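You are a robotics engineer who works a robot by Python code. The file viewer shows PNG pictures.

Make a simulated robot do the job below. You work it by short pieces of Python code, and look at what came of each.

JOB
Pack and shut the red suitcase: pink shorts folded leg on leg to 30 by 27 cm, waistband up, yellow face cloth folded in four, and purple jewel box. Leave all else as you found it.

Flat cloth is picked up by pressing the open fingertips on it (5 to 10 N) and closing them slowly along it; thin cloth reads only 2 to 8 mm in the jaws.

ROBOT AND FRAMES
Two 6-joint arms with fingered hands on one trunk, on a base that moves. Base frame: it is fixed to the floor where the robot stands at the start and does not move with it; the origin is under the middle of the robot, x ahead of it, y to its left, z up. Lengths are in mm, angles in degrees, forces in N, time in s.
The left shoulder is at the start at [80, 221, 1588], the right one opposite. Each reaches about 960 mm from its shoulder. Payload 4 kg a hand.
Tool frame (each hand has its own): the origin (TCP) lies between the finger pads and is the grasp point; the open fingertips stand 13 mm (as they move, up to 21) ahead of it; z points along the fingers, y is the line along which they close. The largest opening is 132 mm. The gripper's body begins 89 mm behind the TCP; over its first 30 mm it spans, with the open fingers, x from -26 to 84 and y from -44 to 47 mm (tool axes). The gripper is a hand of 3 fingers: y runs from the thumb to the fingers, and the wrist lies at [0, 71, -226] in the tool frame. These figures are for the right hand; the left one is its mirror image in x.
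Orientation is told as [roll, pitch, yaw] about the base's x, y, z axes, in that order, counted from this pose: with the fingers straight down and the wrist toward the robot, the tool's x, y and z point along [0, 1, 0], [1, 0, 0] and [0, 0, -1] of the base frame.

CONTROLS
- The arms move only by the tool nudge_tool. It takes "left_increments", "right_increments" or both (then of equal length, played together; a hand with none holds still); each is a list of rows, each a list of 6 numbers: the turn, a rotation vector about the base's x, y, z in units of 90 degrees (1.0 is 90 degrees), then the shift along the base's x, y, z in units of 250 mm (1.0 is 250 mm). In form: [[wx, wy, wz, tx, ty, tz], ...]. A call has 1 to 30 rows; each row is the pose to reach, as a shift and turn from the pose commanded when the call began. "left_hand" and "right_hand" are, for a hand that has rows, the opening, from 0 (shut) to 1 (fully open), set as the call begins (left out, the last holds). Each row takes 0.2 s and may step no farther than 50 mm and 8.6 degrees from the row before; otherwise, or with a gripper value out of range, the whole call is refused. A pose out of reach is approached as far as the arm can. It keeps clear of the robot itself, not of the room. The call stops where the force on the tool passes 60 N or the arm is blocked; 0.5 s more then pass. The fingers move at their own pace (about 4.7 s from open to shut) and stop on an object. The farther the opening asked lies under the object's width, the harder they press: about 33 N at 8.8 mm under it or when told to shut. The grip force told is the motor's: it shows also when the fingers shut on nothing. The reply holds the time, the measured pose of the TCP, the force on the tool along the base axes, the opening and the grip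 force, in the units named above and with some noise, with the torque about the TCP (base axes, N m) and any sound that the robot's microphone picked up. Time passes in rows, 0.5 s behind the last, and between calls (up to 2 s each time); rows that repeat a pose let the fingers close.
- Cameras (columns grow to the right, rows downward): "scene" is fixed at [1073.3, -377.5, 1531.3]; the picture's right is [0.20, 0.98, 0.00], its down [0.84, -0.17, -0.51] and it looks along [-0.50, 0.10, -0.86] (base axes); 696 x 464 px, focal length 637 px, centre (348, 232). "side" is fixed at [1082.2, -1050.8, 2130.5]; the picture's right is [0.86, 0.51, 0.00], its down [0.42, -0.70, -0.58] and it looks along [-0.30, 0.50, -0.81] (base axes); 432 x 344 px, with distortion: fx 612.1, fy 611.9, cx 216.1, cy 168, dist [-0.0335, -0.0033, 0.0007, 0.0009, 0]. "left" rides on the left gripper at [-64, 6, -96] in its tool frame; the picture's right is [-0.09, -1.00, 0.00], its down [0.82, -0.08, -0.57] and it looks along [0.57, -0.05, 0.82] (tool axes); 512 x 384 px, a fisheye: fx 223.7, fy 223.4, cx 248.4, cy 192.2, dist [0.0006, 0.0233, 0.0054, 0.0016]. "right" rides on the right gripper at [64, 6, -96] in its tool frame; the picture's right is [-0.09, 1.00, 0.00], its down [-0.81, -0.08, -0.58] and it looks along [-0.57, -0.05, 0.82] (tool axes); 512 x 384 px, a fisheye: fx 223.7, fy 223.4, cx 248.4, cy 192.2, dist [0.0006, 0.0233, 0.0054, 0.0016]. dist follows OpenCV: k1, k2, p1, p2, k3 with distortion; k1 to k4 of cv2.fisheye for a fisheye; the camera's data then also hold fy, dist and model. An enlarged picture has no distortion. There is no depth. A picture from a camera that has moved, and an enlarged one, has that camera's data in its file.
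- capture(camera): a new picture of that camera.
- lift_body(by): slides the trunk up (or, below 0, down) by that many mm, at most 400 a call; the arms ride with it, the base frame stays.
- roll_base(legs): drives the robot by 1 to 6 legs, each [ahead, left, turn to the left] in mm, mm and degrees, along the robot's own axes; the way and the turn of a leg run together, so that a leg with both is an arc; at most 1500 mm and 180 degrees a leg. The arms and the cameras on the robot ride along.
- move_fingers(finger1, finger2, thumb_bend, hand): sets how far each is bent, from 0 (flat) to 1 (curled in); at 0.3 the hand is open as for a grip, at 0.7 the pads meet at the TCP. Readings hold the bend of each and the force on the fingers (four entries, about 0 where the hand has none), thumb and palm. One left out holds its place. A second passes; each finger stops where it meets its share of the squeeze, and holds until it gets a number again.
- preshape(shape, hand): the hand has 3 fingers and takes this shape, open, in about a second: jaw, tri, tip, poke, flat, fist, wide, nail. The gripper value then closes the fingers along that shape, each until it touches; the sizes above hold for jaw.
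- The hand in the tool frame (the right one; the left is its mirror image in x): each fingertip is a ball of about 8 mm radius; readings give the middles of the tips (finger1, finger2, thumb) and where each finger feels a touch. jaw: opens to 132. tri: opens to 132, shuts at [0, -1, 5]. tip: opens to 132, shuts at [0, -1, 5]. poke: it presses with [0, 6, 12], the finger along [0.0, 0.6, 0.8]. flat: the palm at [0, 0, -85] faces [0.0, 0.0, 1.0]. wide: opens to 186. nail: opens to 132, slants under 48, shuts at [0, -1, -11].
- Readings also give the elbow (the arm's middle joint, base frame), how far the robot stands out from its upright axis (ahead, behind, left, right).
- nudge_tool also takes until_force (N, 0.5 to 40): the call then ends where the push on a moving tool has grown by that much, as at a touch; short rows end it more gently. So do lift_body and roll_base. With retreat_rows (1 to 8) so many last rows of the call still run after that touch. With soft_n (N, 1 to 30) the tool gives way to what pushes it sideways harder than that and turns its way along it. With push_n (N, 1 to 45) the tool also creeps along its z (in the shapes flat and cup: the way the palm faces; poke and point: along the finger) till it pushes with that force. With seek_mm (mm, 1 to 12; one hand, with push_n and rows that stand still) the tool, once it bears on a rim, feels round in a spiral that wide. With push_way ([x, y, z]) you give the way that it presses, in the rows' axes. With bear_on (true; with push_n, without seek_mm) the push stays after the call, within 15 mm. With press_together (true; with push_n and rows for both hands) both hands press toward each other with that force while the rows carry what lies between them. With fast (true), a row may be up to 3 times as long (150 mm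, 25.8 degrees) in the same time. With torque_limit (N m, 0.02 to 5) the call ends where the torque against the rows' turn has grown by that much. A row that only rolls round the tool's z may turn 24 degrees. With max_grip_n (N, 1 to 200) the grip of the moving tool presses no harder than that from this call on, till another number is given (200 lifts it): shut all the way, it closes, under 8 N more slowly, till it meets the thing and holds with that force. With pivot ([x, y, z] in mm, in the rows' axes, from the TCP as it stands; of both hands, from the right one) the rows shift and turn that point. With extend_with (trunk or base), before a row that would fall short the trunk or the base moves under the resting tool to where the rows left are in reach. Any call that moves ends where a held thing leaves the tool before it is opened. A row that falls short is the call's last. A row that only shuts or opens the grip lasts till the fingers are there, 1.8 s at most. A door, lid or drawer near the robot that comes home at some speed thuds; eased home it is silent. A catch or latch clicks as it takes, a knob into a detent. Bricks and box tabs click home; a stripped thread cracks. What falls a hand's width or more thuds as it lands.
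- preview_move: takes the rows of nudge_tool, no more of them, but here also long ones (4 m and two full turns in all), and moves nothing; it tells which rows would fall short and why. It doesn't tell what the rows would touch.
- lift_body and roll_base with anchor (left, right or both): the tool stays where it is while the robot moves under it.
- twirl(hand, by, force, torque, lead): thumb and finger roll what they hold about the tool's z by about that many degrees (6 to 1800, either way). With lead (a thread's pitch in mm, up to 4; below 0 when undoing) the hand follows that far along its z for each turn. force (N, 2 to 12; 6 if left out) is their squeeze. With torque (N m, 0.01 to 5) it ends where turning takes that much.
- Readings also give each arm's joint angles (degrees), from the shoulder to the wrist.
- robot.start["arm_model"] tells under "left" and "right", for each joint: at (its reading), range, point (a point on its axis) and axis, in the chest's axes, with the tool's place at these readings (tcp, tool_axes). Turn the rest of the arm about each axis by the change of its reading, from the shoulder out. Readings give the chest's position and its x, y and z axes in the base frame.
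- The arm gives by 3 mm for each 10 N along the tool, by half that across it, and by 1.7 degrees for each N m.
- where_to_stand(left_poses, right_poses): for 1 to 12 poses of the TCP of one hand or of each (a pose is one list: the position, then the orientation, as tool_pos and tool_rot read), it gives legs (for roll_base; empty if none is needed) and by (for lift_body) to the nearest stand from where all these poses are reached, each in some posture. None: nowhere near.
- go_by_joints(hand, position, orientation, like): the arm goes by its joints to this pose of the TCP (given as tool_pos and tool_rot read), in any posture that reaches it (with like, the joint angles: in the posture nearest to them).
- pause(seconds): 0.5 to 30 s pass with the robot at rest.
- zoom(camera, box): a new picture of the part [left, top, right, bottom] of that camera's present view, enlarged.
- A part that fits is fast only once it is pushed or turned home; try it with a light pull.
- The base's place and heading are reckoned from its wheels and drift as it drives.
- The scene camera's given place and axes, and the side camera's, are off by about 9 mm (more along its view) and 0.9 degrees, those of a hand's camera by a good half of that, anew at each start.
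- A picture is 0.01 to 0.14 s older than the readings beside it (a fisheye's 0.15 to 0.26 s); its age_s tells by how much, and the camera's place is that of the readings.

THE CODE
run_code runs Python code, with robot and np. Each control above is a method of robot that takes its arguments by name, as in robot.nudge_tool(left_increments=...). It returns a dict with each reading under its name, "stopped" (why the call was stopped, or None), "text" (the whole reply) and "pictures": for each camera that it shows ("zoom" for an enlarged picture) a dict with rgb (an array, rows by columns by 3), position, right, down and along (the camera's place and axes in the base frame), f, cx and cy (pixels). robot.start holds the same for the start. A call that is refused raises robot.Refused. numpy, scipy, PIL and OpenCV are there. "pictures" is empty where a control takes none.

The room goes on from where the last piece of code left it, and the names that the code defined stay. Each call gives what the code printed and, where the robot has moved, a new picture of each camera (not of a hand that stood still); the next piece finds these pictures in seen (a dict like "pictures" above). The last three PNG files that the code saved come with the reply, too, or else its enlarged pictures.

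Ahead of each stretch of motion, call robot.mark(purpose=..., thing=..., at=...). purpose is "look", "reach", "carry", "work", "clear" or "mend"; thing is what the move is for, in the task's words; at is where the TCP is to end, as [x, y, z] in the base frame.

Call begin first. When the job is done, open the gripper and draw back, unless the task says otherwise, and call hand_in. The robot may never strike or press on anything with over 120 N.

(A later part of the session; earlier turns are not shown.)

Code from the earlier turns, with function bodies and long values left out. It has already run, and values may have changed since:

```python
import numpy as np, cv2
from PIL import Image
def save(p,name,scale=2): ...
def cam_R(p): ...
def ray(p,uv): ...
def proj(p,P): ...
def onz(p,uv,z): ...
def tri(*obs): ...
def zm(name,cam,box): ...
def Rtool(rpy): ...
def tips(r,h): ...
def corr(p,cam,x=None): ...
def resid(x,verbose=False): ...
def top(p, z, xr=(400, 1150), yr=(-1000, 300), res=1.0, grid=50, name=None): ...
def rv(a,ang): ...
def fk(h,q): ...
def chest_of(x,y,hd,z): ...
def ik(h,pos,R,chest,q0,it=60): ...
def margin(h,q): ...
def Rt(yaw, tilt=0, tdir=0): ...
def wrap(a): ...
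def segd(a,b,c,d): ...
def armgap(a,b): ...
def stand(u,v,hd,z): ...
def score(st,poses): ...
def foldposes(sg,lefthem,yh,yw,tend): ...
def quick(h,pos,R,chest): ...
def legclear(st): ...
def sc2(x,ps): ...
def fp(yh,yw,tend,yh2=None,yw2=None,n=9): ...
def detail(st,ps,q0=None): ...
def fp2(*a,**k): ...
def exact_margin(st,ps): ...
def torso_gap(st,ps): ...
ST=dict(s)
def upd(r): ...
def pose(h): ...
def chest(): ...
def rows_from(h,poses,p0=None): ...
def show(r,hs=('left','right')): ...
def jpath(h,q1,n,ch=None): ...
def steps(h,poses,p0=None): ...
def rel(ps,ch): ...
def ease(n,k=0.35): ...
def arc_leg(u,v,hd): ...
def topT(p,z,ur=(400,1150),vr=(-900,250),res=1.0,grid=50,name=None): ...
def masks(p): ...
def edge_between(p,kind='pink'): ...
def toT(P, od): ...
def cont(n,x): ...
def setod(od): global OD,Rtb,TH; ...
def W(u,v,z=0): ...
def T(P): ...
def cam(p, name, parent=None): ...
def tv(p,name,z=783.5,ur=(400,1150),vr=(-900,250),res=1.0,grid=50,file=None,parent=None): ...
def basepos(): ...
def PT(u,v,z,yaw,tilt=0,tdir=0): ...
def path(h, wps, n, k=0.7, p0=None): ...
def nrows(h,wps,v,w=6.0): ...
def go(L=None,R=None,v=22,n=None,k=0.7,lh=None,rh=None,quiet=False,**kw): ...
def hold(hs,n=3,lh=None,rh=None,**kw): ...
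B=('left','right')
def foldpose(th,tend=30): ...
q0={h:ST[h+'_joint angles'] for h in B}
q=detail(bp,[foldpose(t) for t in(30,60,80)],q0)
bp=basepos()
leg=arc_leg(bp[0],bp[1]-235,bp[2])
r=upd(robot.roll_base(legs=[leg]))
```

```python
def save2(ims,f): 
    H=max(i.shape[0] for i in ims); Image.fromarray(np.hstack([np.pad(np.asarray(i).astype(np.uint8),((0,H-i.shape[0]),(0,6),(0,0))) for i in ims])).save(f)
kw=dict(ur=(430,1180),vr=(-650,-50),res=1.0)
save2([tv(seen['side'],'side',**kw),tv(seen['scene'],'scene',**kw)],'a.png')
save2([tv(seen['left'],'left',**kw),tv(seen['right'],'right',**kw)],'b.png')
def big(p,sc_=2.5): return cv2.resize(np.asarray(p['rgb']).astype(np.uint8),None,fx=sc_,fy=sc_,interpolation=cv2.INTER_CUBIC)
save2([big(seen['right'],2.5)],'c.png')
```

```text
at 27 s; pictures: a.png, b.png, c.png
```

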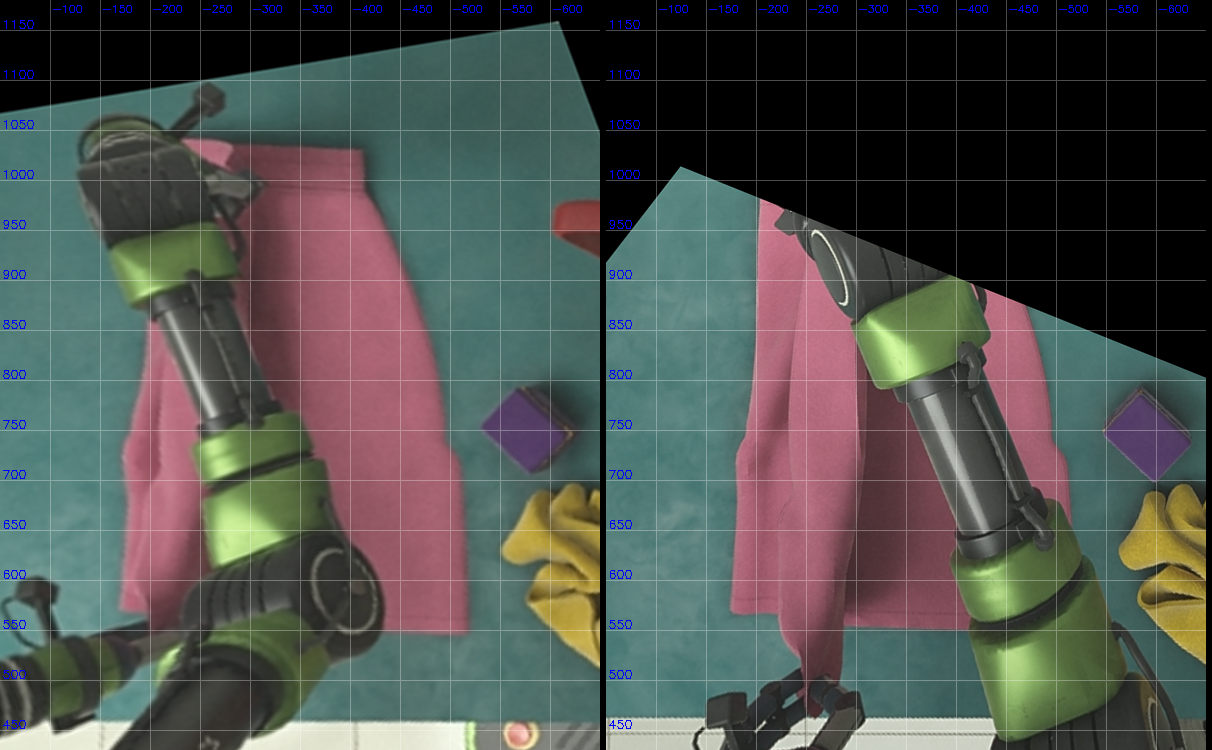

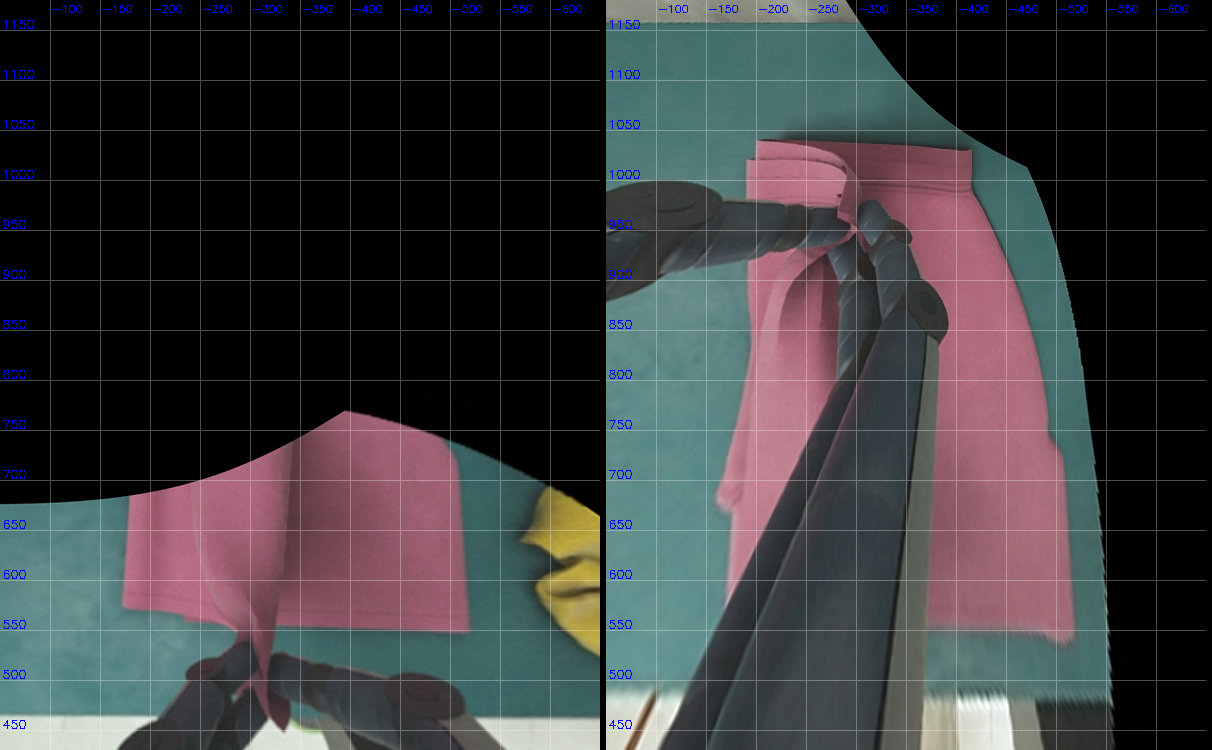

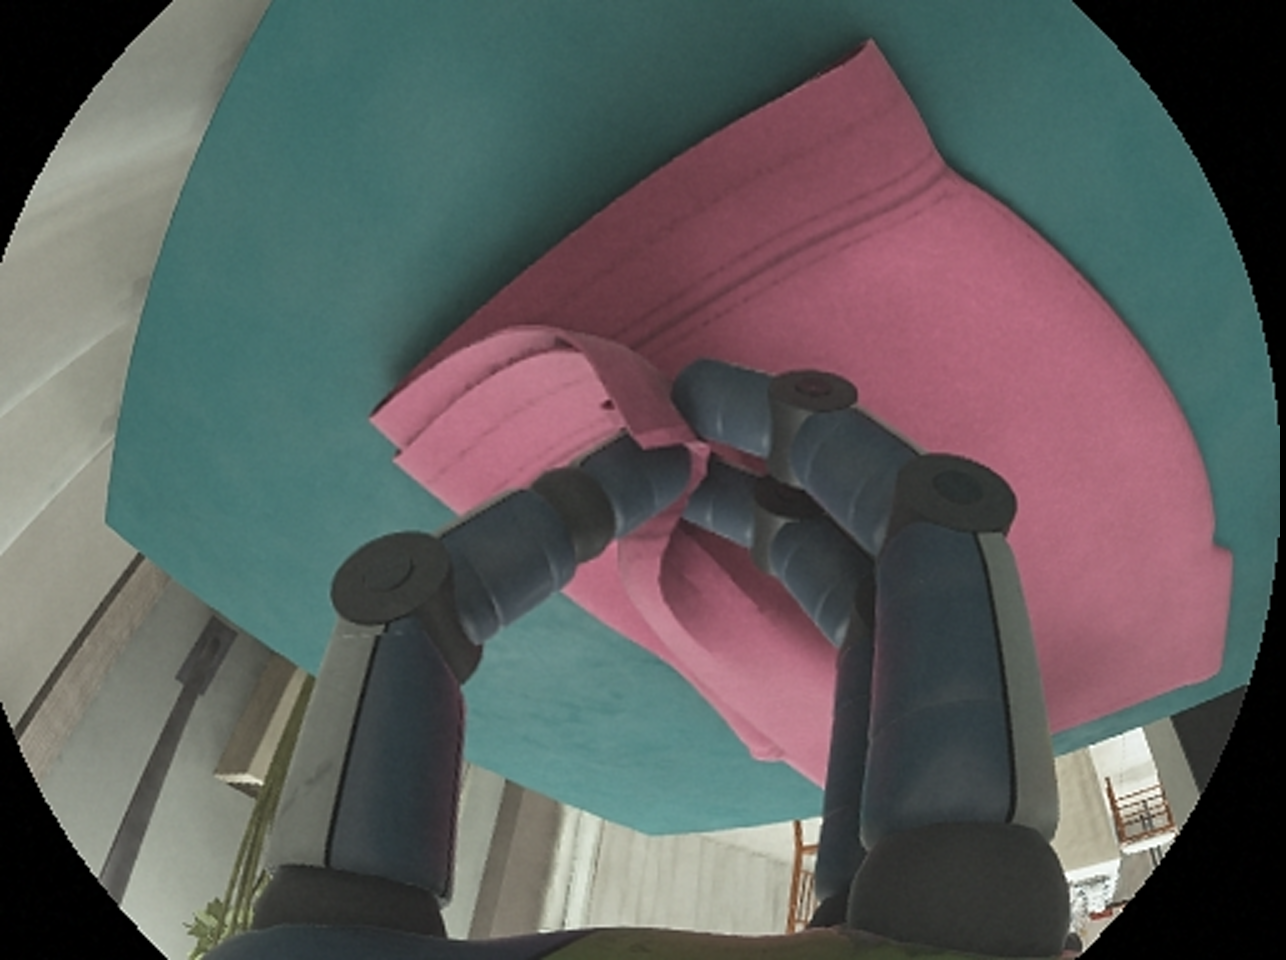

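```python
q0={h:ST[h+'_joint angles'] for h in B}; bp=basepos()
for tl_,tr_ in((25,30),(35,40),(45,50)):
    detail(bp,[(PT(575,-452,813,98,tl_,-90),PT(996,-353,813,-118,tr_,-90))],q0)
Lw=[PT(575,-370,890,100,22,-90),PT(575,-430,850,99,33,-90),PT(575,-452,814,98,40,-90)]; Rw=[PT(999,-333,848,-123,22,-90),PT(997,-347,832,-120,34,-90),PT(996,-353,814,-118,42,-90)]
print(robot.preview_move(left_increments=rows_from('left',Lw),right_increments=rows_from('right',Rw))['text'])
```

```text
l e0 re 134 elz1083 q[-74   7  83  12 -80 118] r e0 re  66 elz1097 q[ 42  14  61  72 -58 101] gap 131
 l e0 re 115 elz1088 q[-79  10  78   2 -81 123] r e0 re  45 elz1102 q[ 45  16  53  86 -63  91] gap 126
 l e0 re  91 elz1095 q[-83  14  70  -7 -82 128] r e0 re  19 elz1115 q[ 48  21  39  98 -70  80] gap 155
left hand would fall short: row 3 (row 3: the arm would meet the other arm; short by 38.0 mm and 6.0 degrees; another posture of the arm reaches the last pose; with extend_with the robot looks for a place from which the rows are in reach)
left fingertips at the last pose, as now bent (base frame): [[656.0, -347.0, 811.0], [633.0, -354.0, 810.0], [649.0, -363.0, 802.0]]
right fingertips at the last pose, as now bent (base frame): [[1049.0, -201.0, 796.0], [1028.0, -194.0, 804.0], [1044.0, -193.0, 813.0]]
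at 27 s; pictures: scene, side
```

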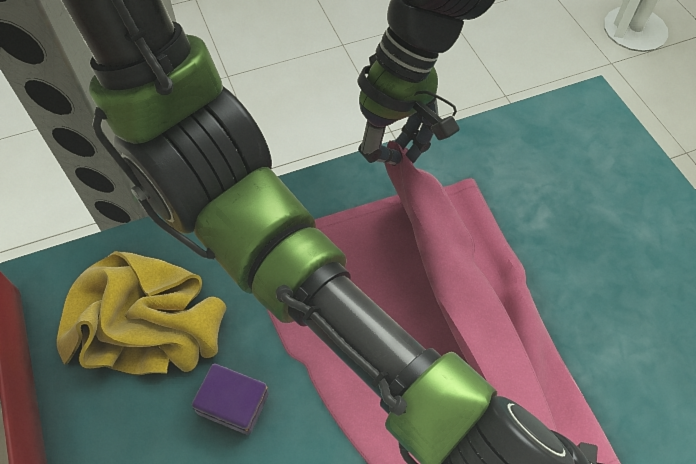

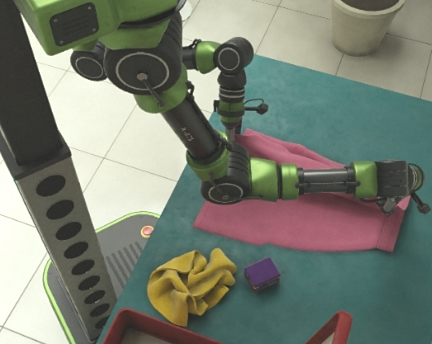

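```python
def pv(L=None,R=None):
    a={}
    if L is not None: a['left_increments']=rows_from('left',L)
    if R is not None: a['right_increments']=rows_from('right',R)
    return ' / '.join(l for l in robot.preview_move(**a)['text'].split('\n') if 'fingertips' not in l)[:260]
for tl_,td in((30,-90),(38,-105),(40,-112),(45,-115),(45,-105),(50,-110)):
    Lw=[PT(575,-370,890,100,tl_*.55,td),PT(575,-430,850,99,tl_*.82,td),PT(575,-452,814,98,tl_,td)]
    print(tl_,td,pv(Lw,Rw)); detail(bp,[(Lw[-1],Rw[-1])],q0)
```

```text
30 -90 every row is in reach
 l e0 re 126 elz1085 q[-77   8  81   7 -81 121] r e0 re  41 elz1103 q[ 46  17  51  88 -64  89] gap 137
38 -105 every row is in reach
 l e0 re 134 elz1080 q[-82   5  83  -4 -74 124] r e0 re  41 elz1103 q[ 46  17  51  88 -64  89] gap 162
40 -112 every row is in reach
 l e0 re 142 elz1077 q[-84   2  85  -7 -70 124] r e0 re  41 elz1103 q[ 46  17  51  88 -64  89] gap 182
45 -115 every row is in reach
 l e0 re 138 elz1077 q[-86   2  84 -13 -68 127] r e0 re  41 elz1103 q[ 46  17  51  88 -64  89] gap 197
45 -105 every row is in reach
 l e0 re 120 elz1082 q[-85   7  79 -12 -74 128] r e0 re  41 elz1103 q[ 46  17  51  88 -64  89] gap 168
50 -110 every row is in reach
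 l e0 re 118 elz1081 q[-88   5  79 -18 -71 131] r e0 re  41 elz1103 q[ 46  17  51  88 -64  89] gap 190
at 27 s; pictures: scene, side
```

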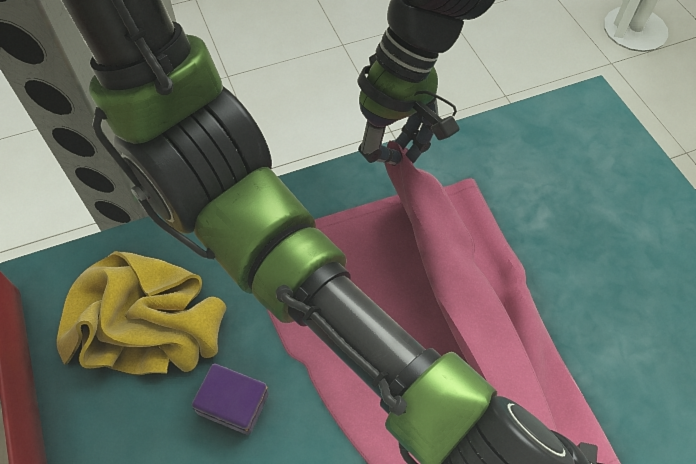

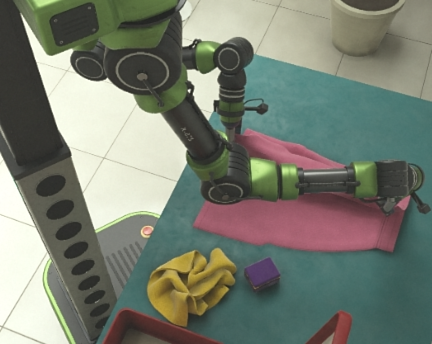

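```python
Lw=[PT(575,-370,890,100,24,-105),PT(574,-430,852,99,35,-105),PT(573,-452,818,98,43,-105)]; Rw=[PT(999,-333,848,-123,22,-90),PT(997,-347,834,-120,34,-90),PT(996,-353,818,-118,42,-90)]
r=go(L=Lw,R=Rw,n=9)
kw=dict(ur=(430,1180),vr=(-650,-50),res=1.0)
save2([tv(r['pictures']['side'],'side',z=788,**kw),tv(r['pictures']['scene'],'scene',z=788,**kw)],'a.png')
```

```text
t 29.1 stopped: None | base [382.5, -463.8, 61.0] chest z 1450.5
  left T [ 573.1 -452.8  818.8] rot [-20.1, -38.8, 114.1] F [1.2, 3.1, 0.3] open 3.8 grip 33.3 ff [0.1, 0.0, 0.0, 0.0, 0.1, 0.1] tips [[-11.9, 1.3, 4.6], [12.4, 0.9, 4.7], [0.2, -14.7, 2.3]] q [-85.4, 5.5, 0.0, 82.0, -9.9, -75.3, 127.2]
  right T [ 996.  -353.8  818.5] rot [-22.9, 36.3, -116.7] F [0.5, -0.4, 0.4] open 7.6 grip 33.1 ff [0.0, 0.0, 0.1, 0.1, 0.1, 0.0] tips [[12.5, 18.0, 3.6], [-12.3, 16.7, 4.2], [0.1, 6.4, -2.2]] q [46.5, 15.3, 0.0, 54.6, 87.3, -64.4, 91.3]
Traceback (most recent call last):
  File "code31", line 5, in <module>
    save2([tv(r['pictures']['side'],'side',z=788,**kw),tv(r['pictures']['scene'],'scene',z=788,**kw)],'a.png')
              ~~~~~~~~~~~~~^^^^^^^^
KeyError: 'side'
at 29 s; pictures: scene, right, left, side
```

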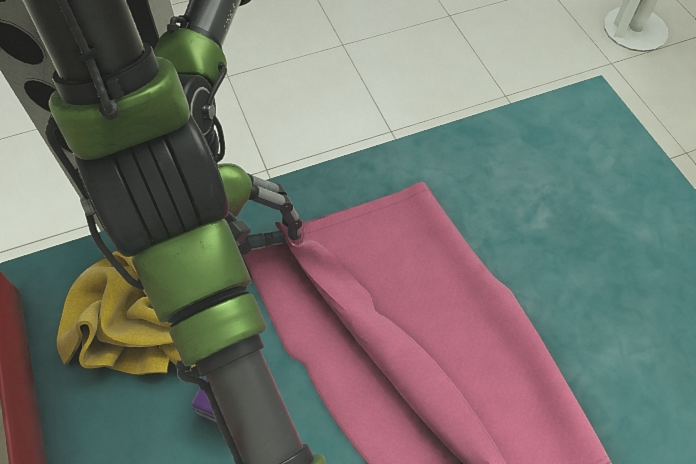

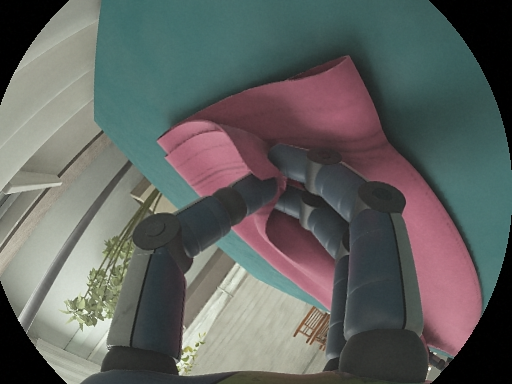

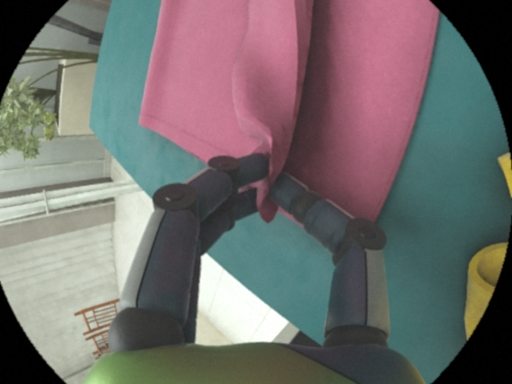

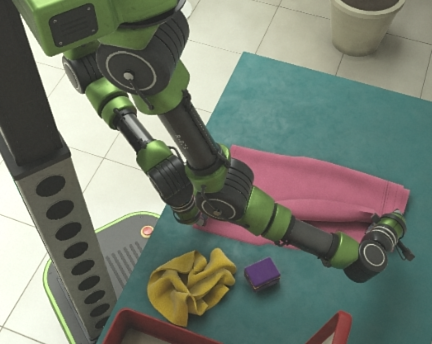

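```python
kw=dict(ur=(430,1180),vr=(-650,-50),res=1.0)
save2([tv(seen['side'],'side',z=788,**kw),tv(seen['scene'],'scene',z=788,**kw)],'a.png')
save2([big(seen['left'],1.5),big(seen['right'],1.5)],'b.png')
z=robot.zoom(camera='scene',box=[200,160,620,464])['pictures']['zoom']; save2([big(z,1.5)],'c.png')
```

```text
at 29 s; pictures: a.png, b.png, c.png
```

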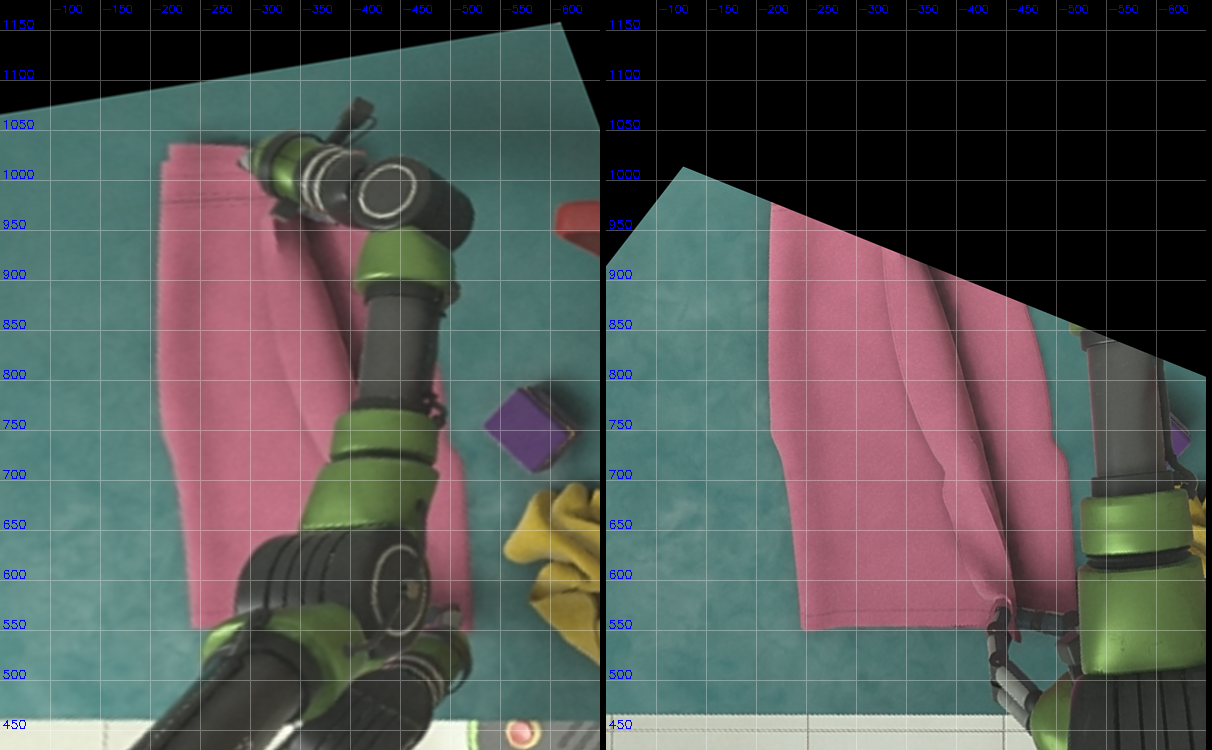

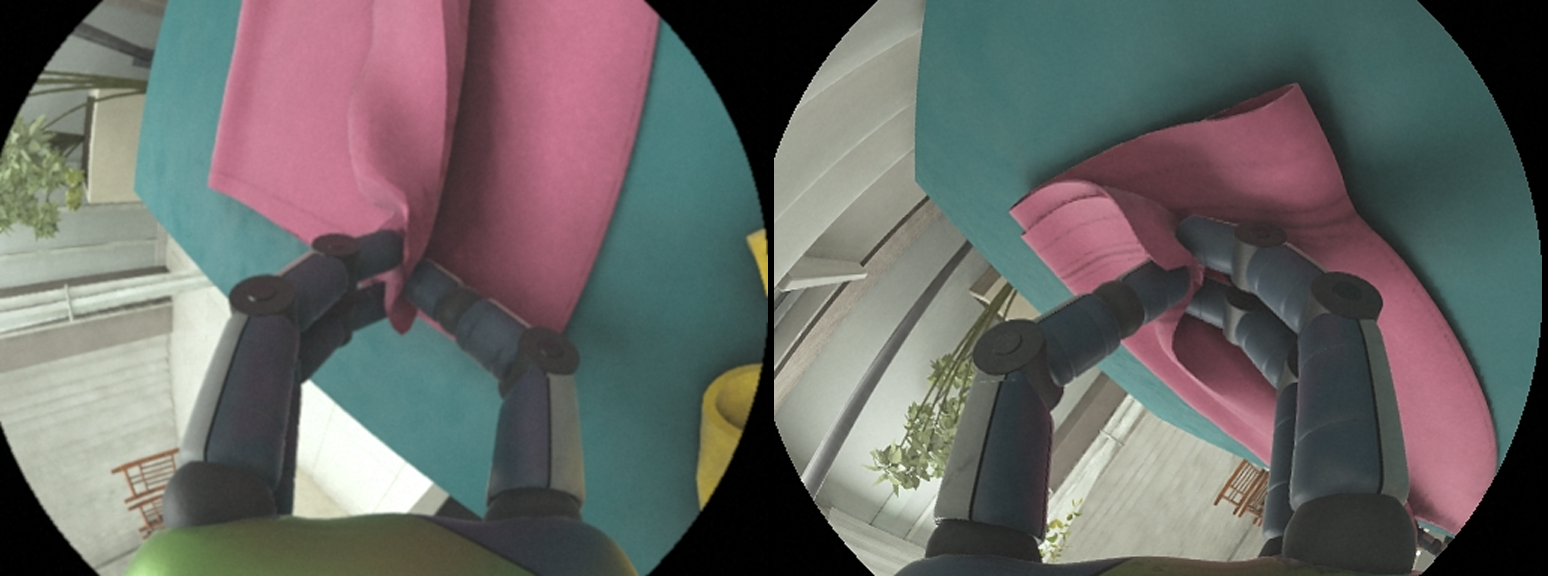

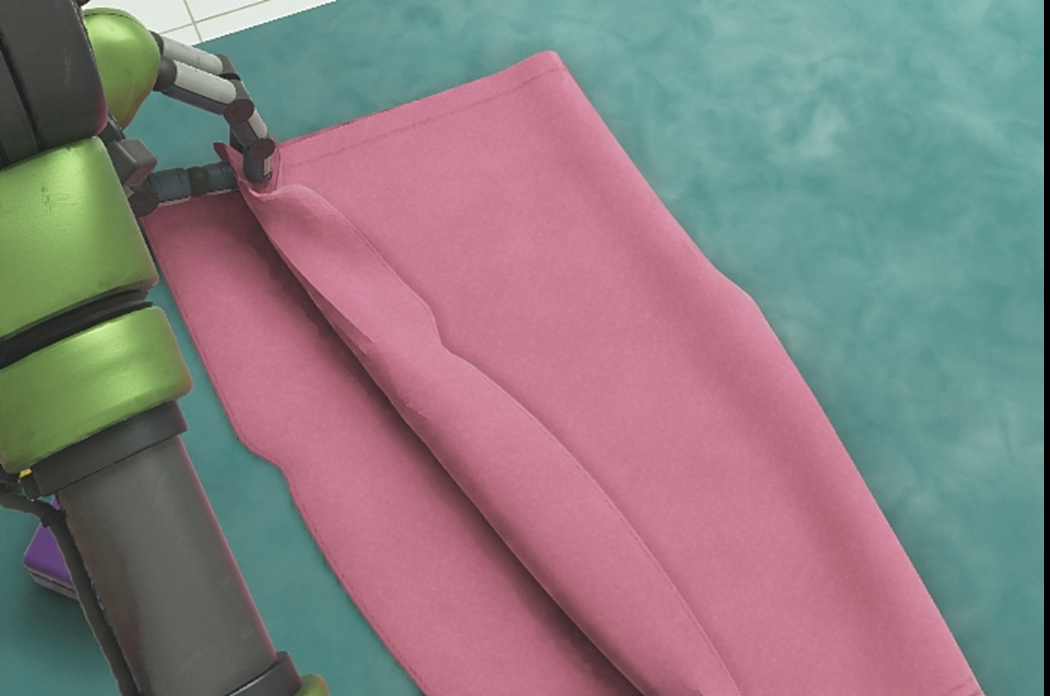

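```python
Lw=[PT(570,-480,826,98,43,-108),PT(562,-510,850,98,38,-115),PT(550,-515,890,98,30,-125)]; Rw=[PT(999,-385,822,-118,42,-90),PT(1003,-420,840,-120,36,-90),PT(1003,-430,885,-125,25,-90)]
print(pv(Lw,Rw))
robot.mark(purpose='clear',thing='pink shorts',at=Lw[-1][0].tolist())
r=hold(B,2,lh=0.24,rh=0.24)
```

```text
every row is in reach
t 30.6 stopped: None | base [382.5, -463.8, 61.0] chest z 1450.5
  left T [ 572.9 -453.   818.9] rot [-20.0, -38.7, 114.0] F [0.6, 2.1, 0.3] open 32.2 grip 0.1 ff [0.0, 0.0, 0.0, 0.0, 0.0, 0.0] tips [[-12.0, 23.7, 5.2], [12.9, 23.9, 4.7], [-0.1, -25.0, 4.5]] q [-85.4, 5.5, 0.0, 82.1, -9.7, -75.3, 127.1]
  right T [ 996.4 -354.   818.5] rot [-23.0, 36.3, -116.8] F [1.0, -0.1, 0.9] open 32.4 grip 0.1 ff [0.0, 0.1, 0.1, 0.1, 0.1, 0.0] tips [[11.7, 24.3, 4.4], [-12.5, 23.8, 5.2], [-0.2, -24.8, 4.5]] q [46.6, 15.3, 0.0, 54.5, 87.4, -64.4, 91.3]
at 31 s; pictures: scene, right, left, side
```

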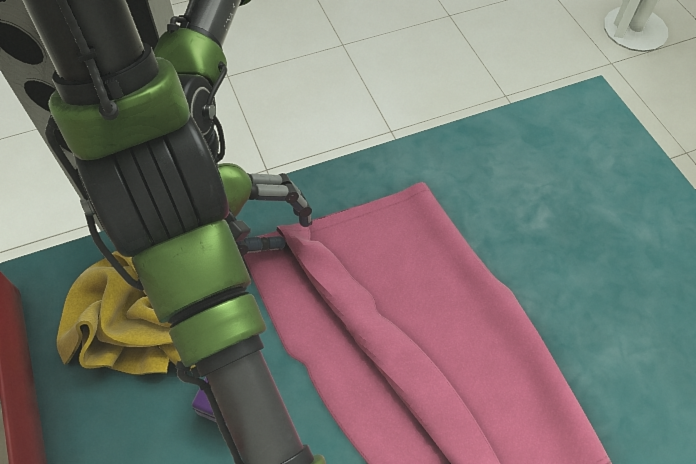

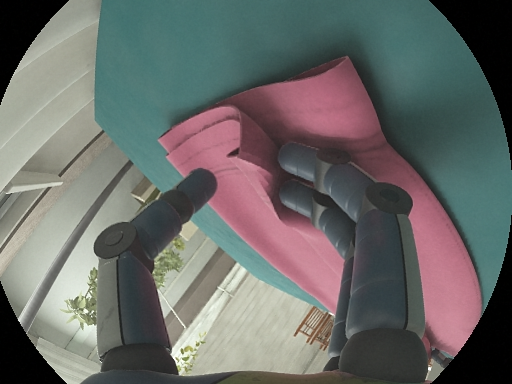

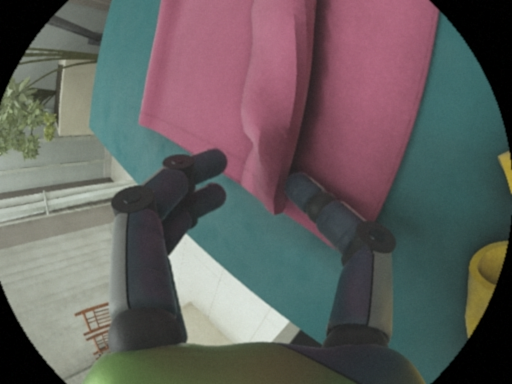

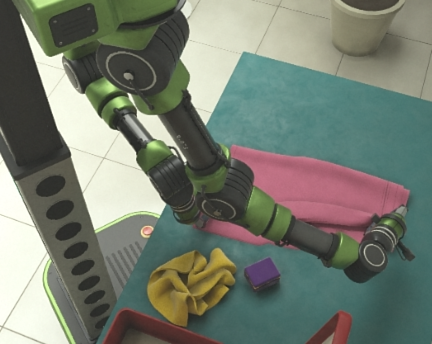

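```python
kw=dict(ur=(500,1080),vr=(-560,-180),res=0.6)
save2([tv(seen['side'],'side',z=797,**kw),tv(seen['scene'],'scene',z=797,**kw)],'a.png')
zl=robot.zoom(camera='left',box=[170,60,370,260])['pictures']['zoom']; zr=robot.zoom(camera='right',box=[150,60,350,260])['pictures']['zoom']
save2([big(zl,1.4),big(zr,1.4)],'b.png')
z=robot.zoom(camera='scene',box=[220,170,520,370])['pictures']['zoom']; save2([big(z,1.5)],'c.png')
print(T(tips(ST,'left')).round(),T(tips(ST,'right')).round())
```

```text
[[ 581. -431.  833.]
 [ 557. -432.  827.]
 [ 579. -469.  800.]] [[ 995. -371.  797.]
 [ 974. -362.  804.]
 [1008. -335.  830.]]
at 31 s; pictures: a.png, b.png, c.png
```

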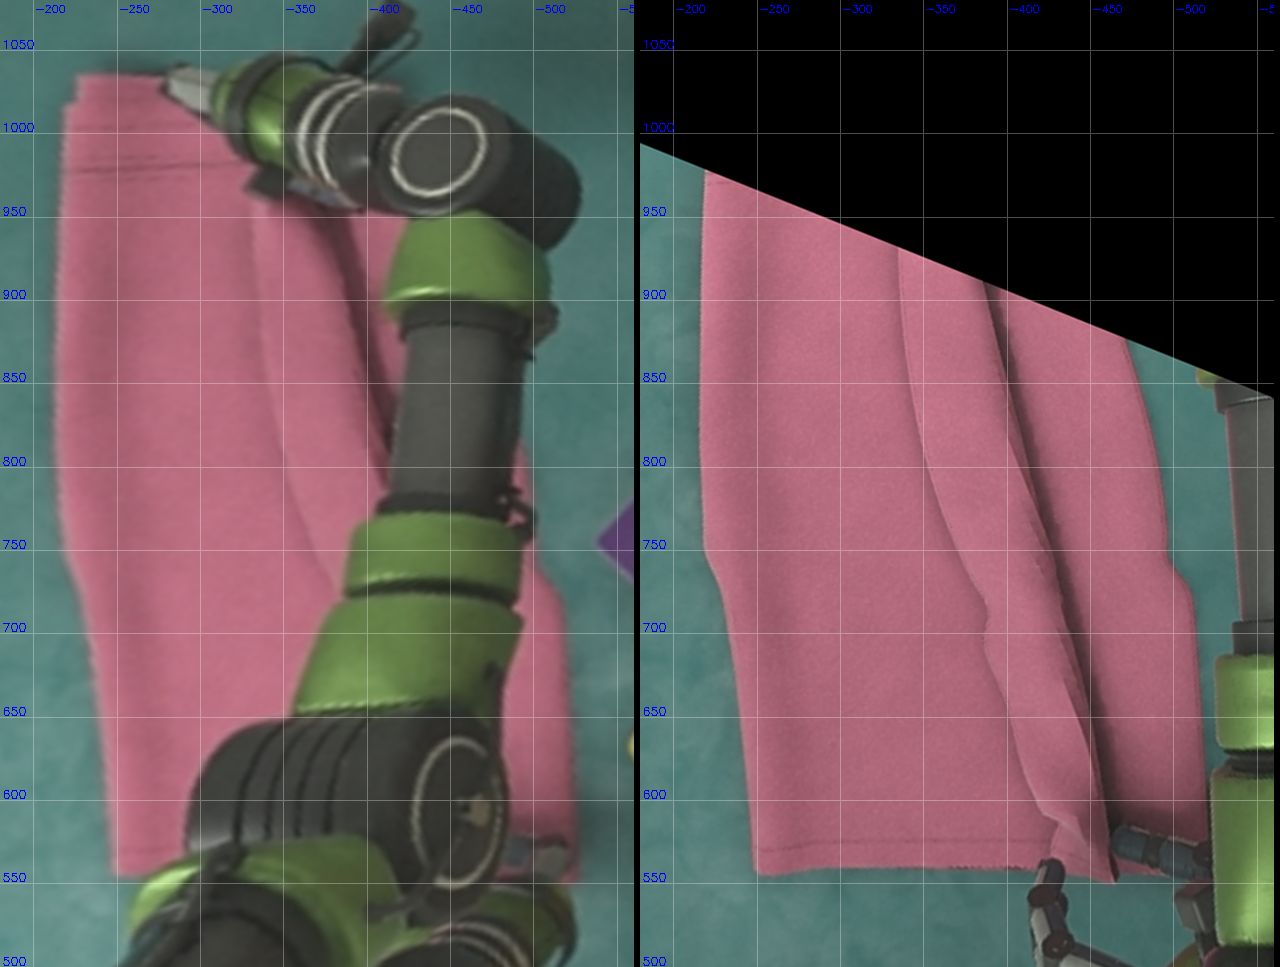

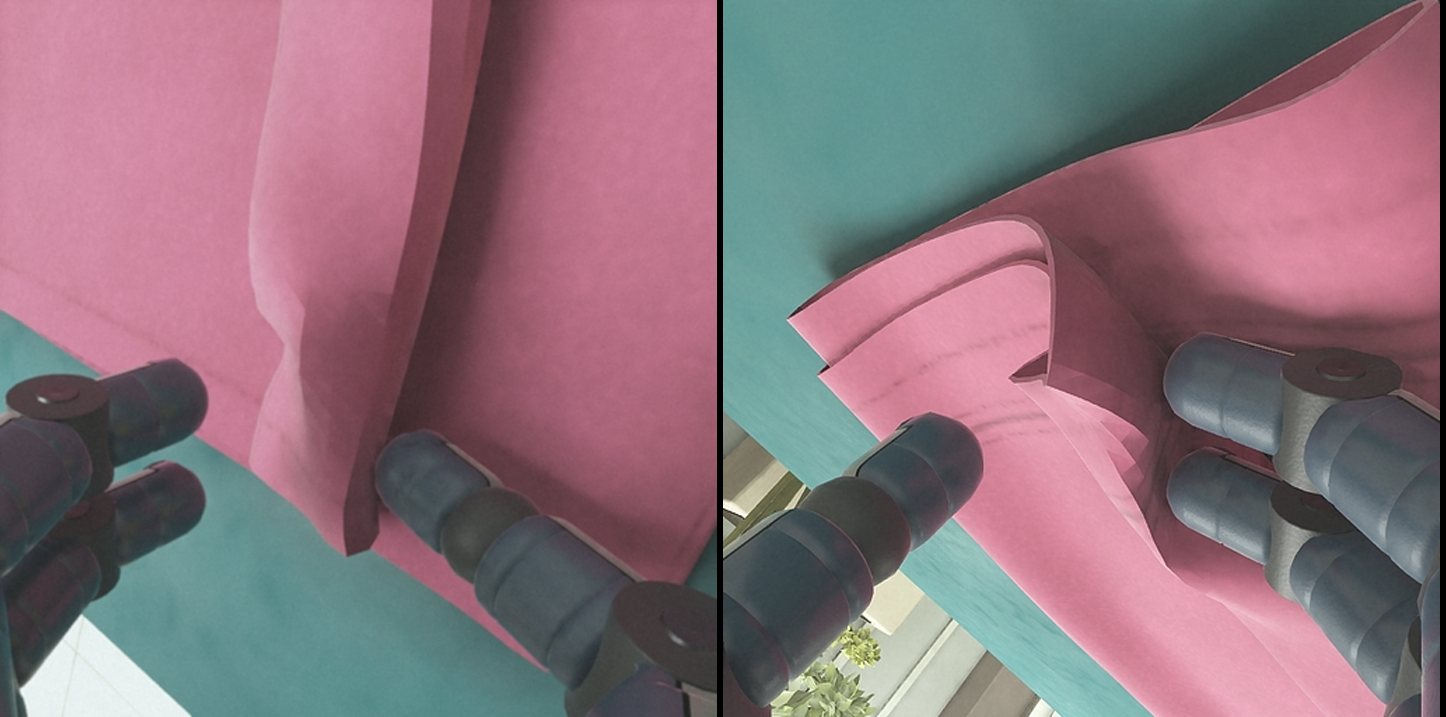

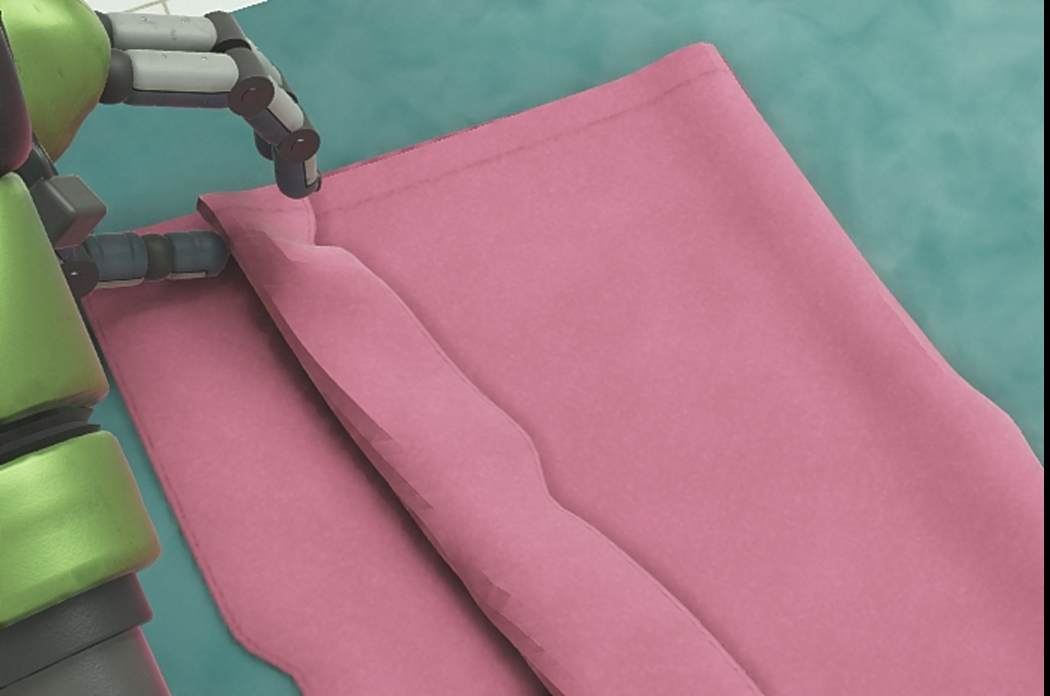

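```python
Lw=[PT(576,-446,811,97,20,-105),PT(578,-447,804,95,3,-105),PT(578,-480,804,95,0),PT(578,-510,806,95,0),PT(574,-520,850,97,5,-150)]
Rw=[PT(997,-346,813,-116,20,-90),PT(998,-347,807,-114,3,-90),PT(1000,-380,806,-114,0),PT(1000,-412,808,-114,0),PT(1000,-422,850,-118,0)]
print(pv(Lw,Rw))
```

```text
every row is in reach
at 31 s; pictures: scene, side
```

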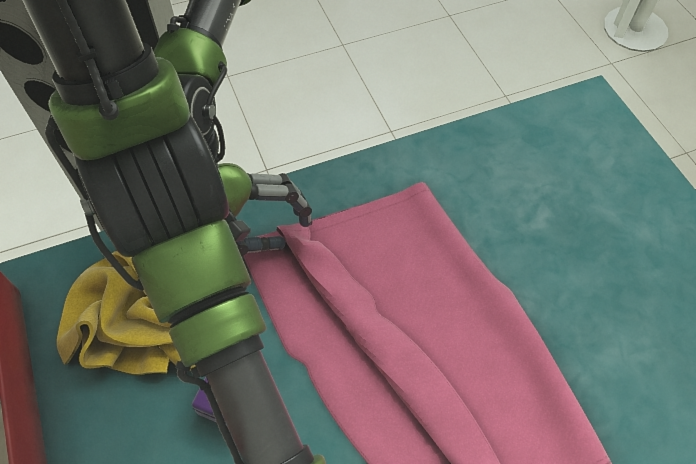

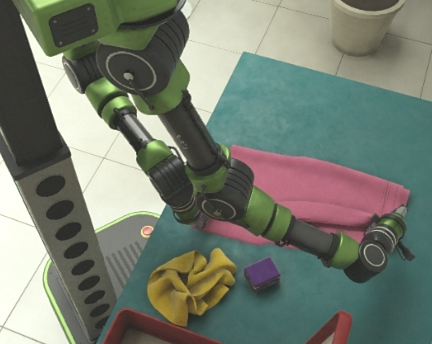

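```python
robot.mark(purpose='work',thing='pink shorts',at=Lw[3][0].tolist())
r=go(L=Lw[:4],R=Rw[:4],n=14,k=0.3)
```

```text
t 34.2 stopped: None | base [382.5, -463.8, 61.0] chest z 1450.5
  left T [ 578.  -509.5  805.5] rot [0.2, -0.5, 104.5] F [-0.1, 0.0, 0.3] open 31.7 grip 0.1 ff [0.0, 0.0, 0.0, 0.0, 0.1, 0.1] tips [[-12.0, 23.7, 5.2], [12.9, 23.9, 4.7], [-0.1, -25.0, 4.5]] q [-68.9, 6.0, 0.0, 82.1, 37.6, -74.6, 106.5]
  right T [ 999.1 -411.6  808. ] rot [0.0, -0.1, -104.6] F [0.4, 0.3, 0.4] open 32.3 grip 0.0 ff [0.0, 0.0, 0.0, 0.0, 0.0, 0.0] tips [[11.7, 24.3, 4.4], [-12.5, 23.8, 5.2], [-0.2, -24.8, 4.5]] q [37.5, 13.8, 0.0, 72.5, 34.3, -63.4, 118.7]
at 34 s; pictures: scene, right, left, side
```

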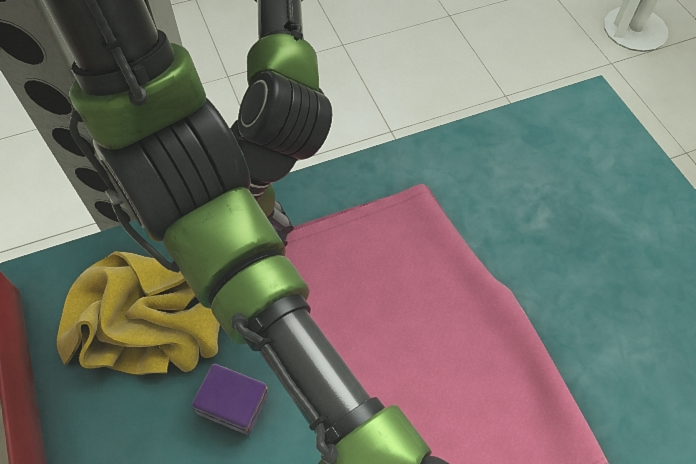

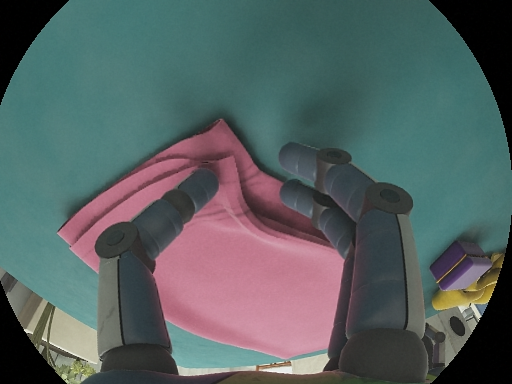

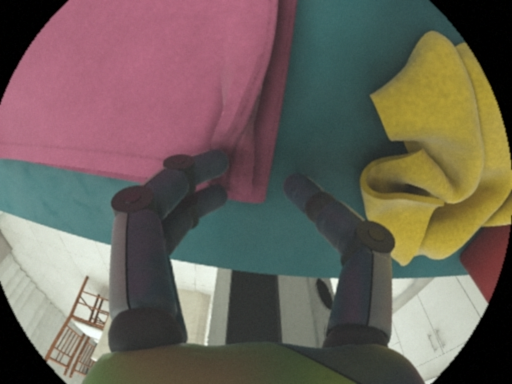

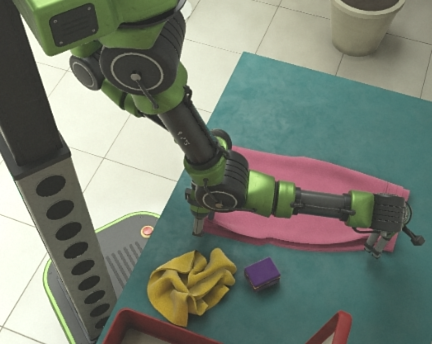

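```python
kw=dict(ur=(500,1080),vr=(-560,-180),res=0.8)
save2([tv(seen['side'],'side',z=788,**kw),tv(seen['left'],'left',z=788,**kw),tv(seen['right'],'right',z=788,**kw)],'a.png')
zl=robot.zoom(camera='left',box=[150,60,350,260])['pictures']['zoom']; zr=robot.zoom(camera='right',box=[130,80,330,280])['pictures']['zoom']
save2([big(zl,1.4),big(zr,1.4)],'b.png')
z=robot.zoom(camera='side',box=[180,130,430,290])['pictures']['zoom']; save2([big(z,2.5)],'c.png')
```

```text
at 34 s; pictures: a.png, b.png, c.png
```

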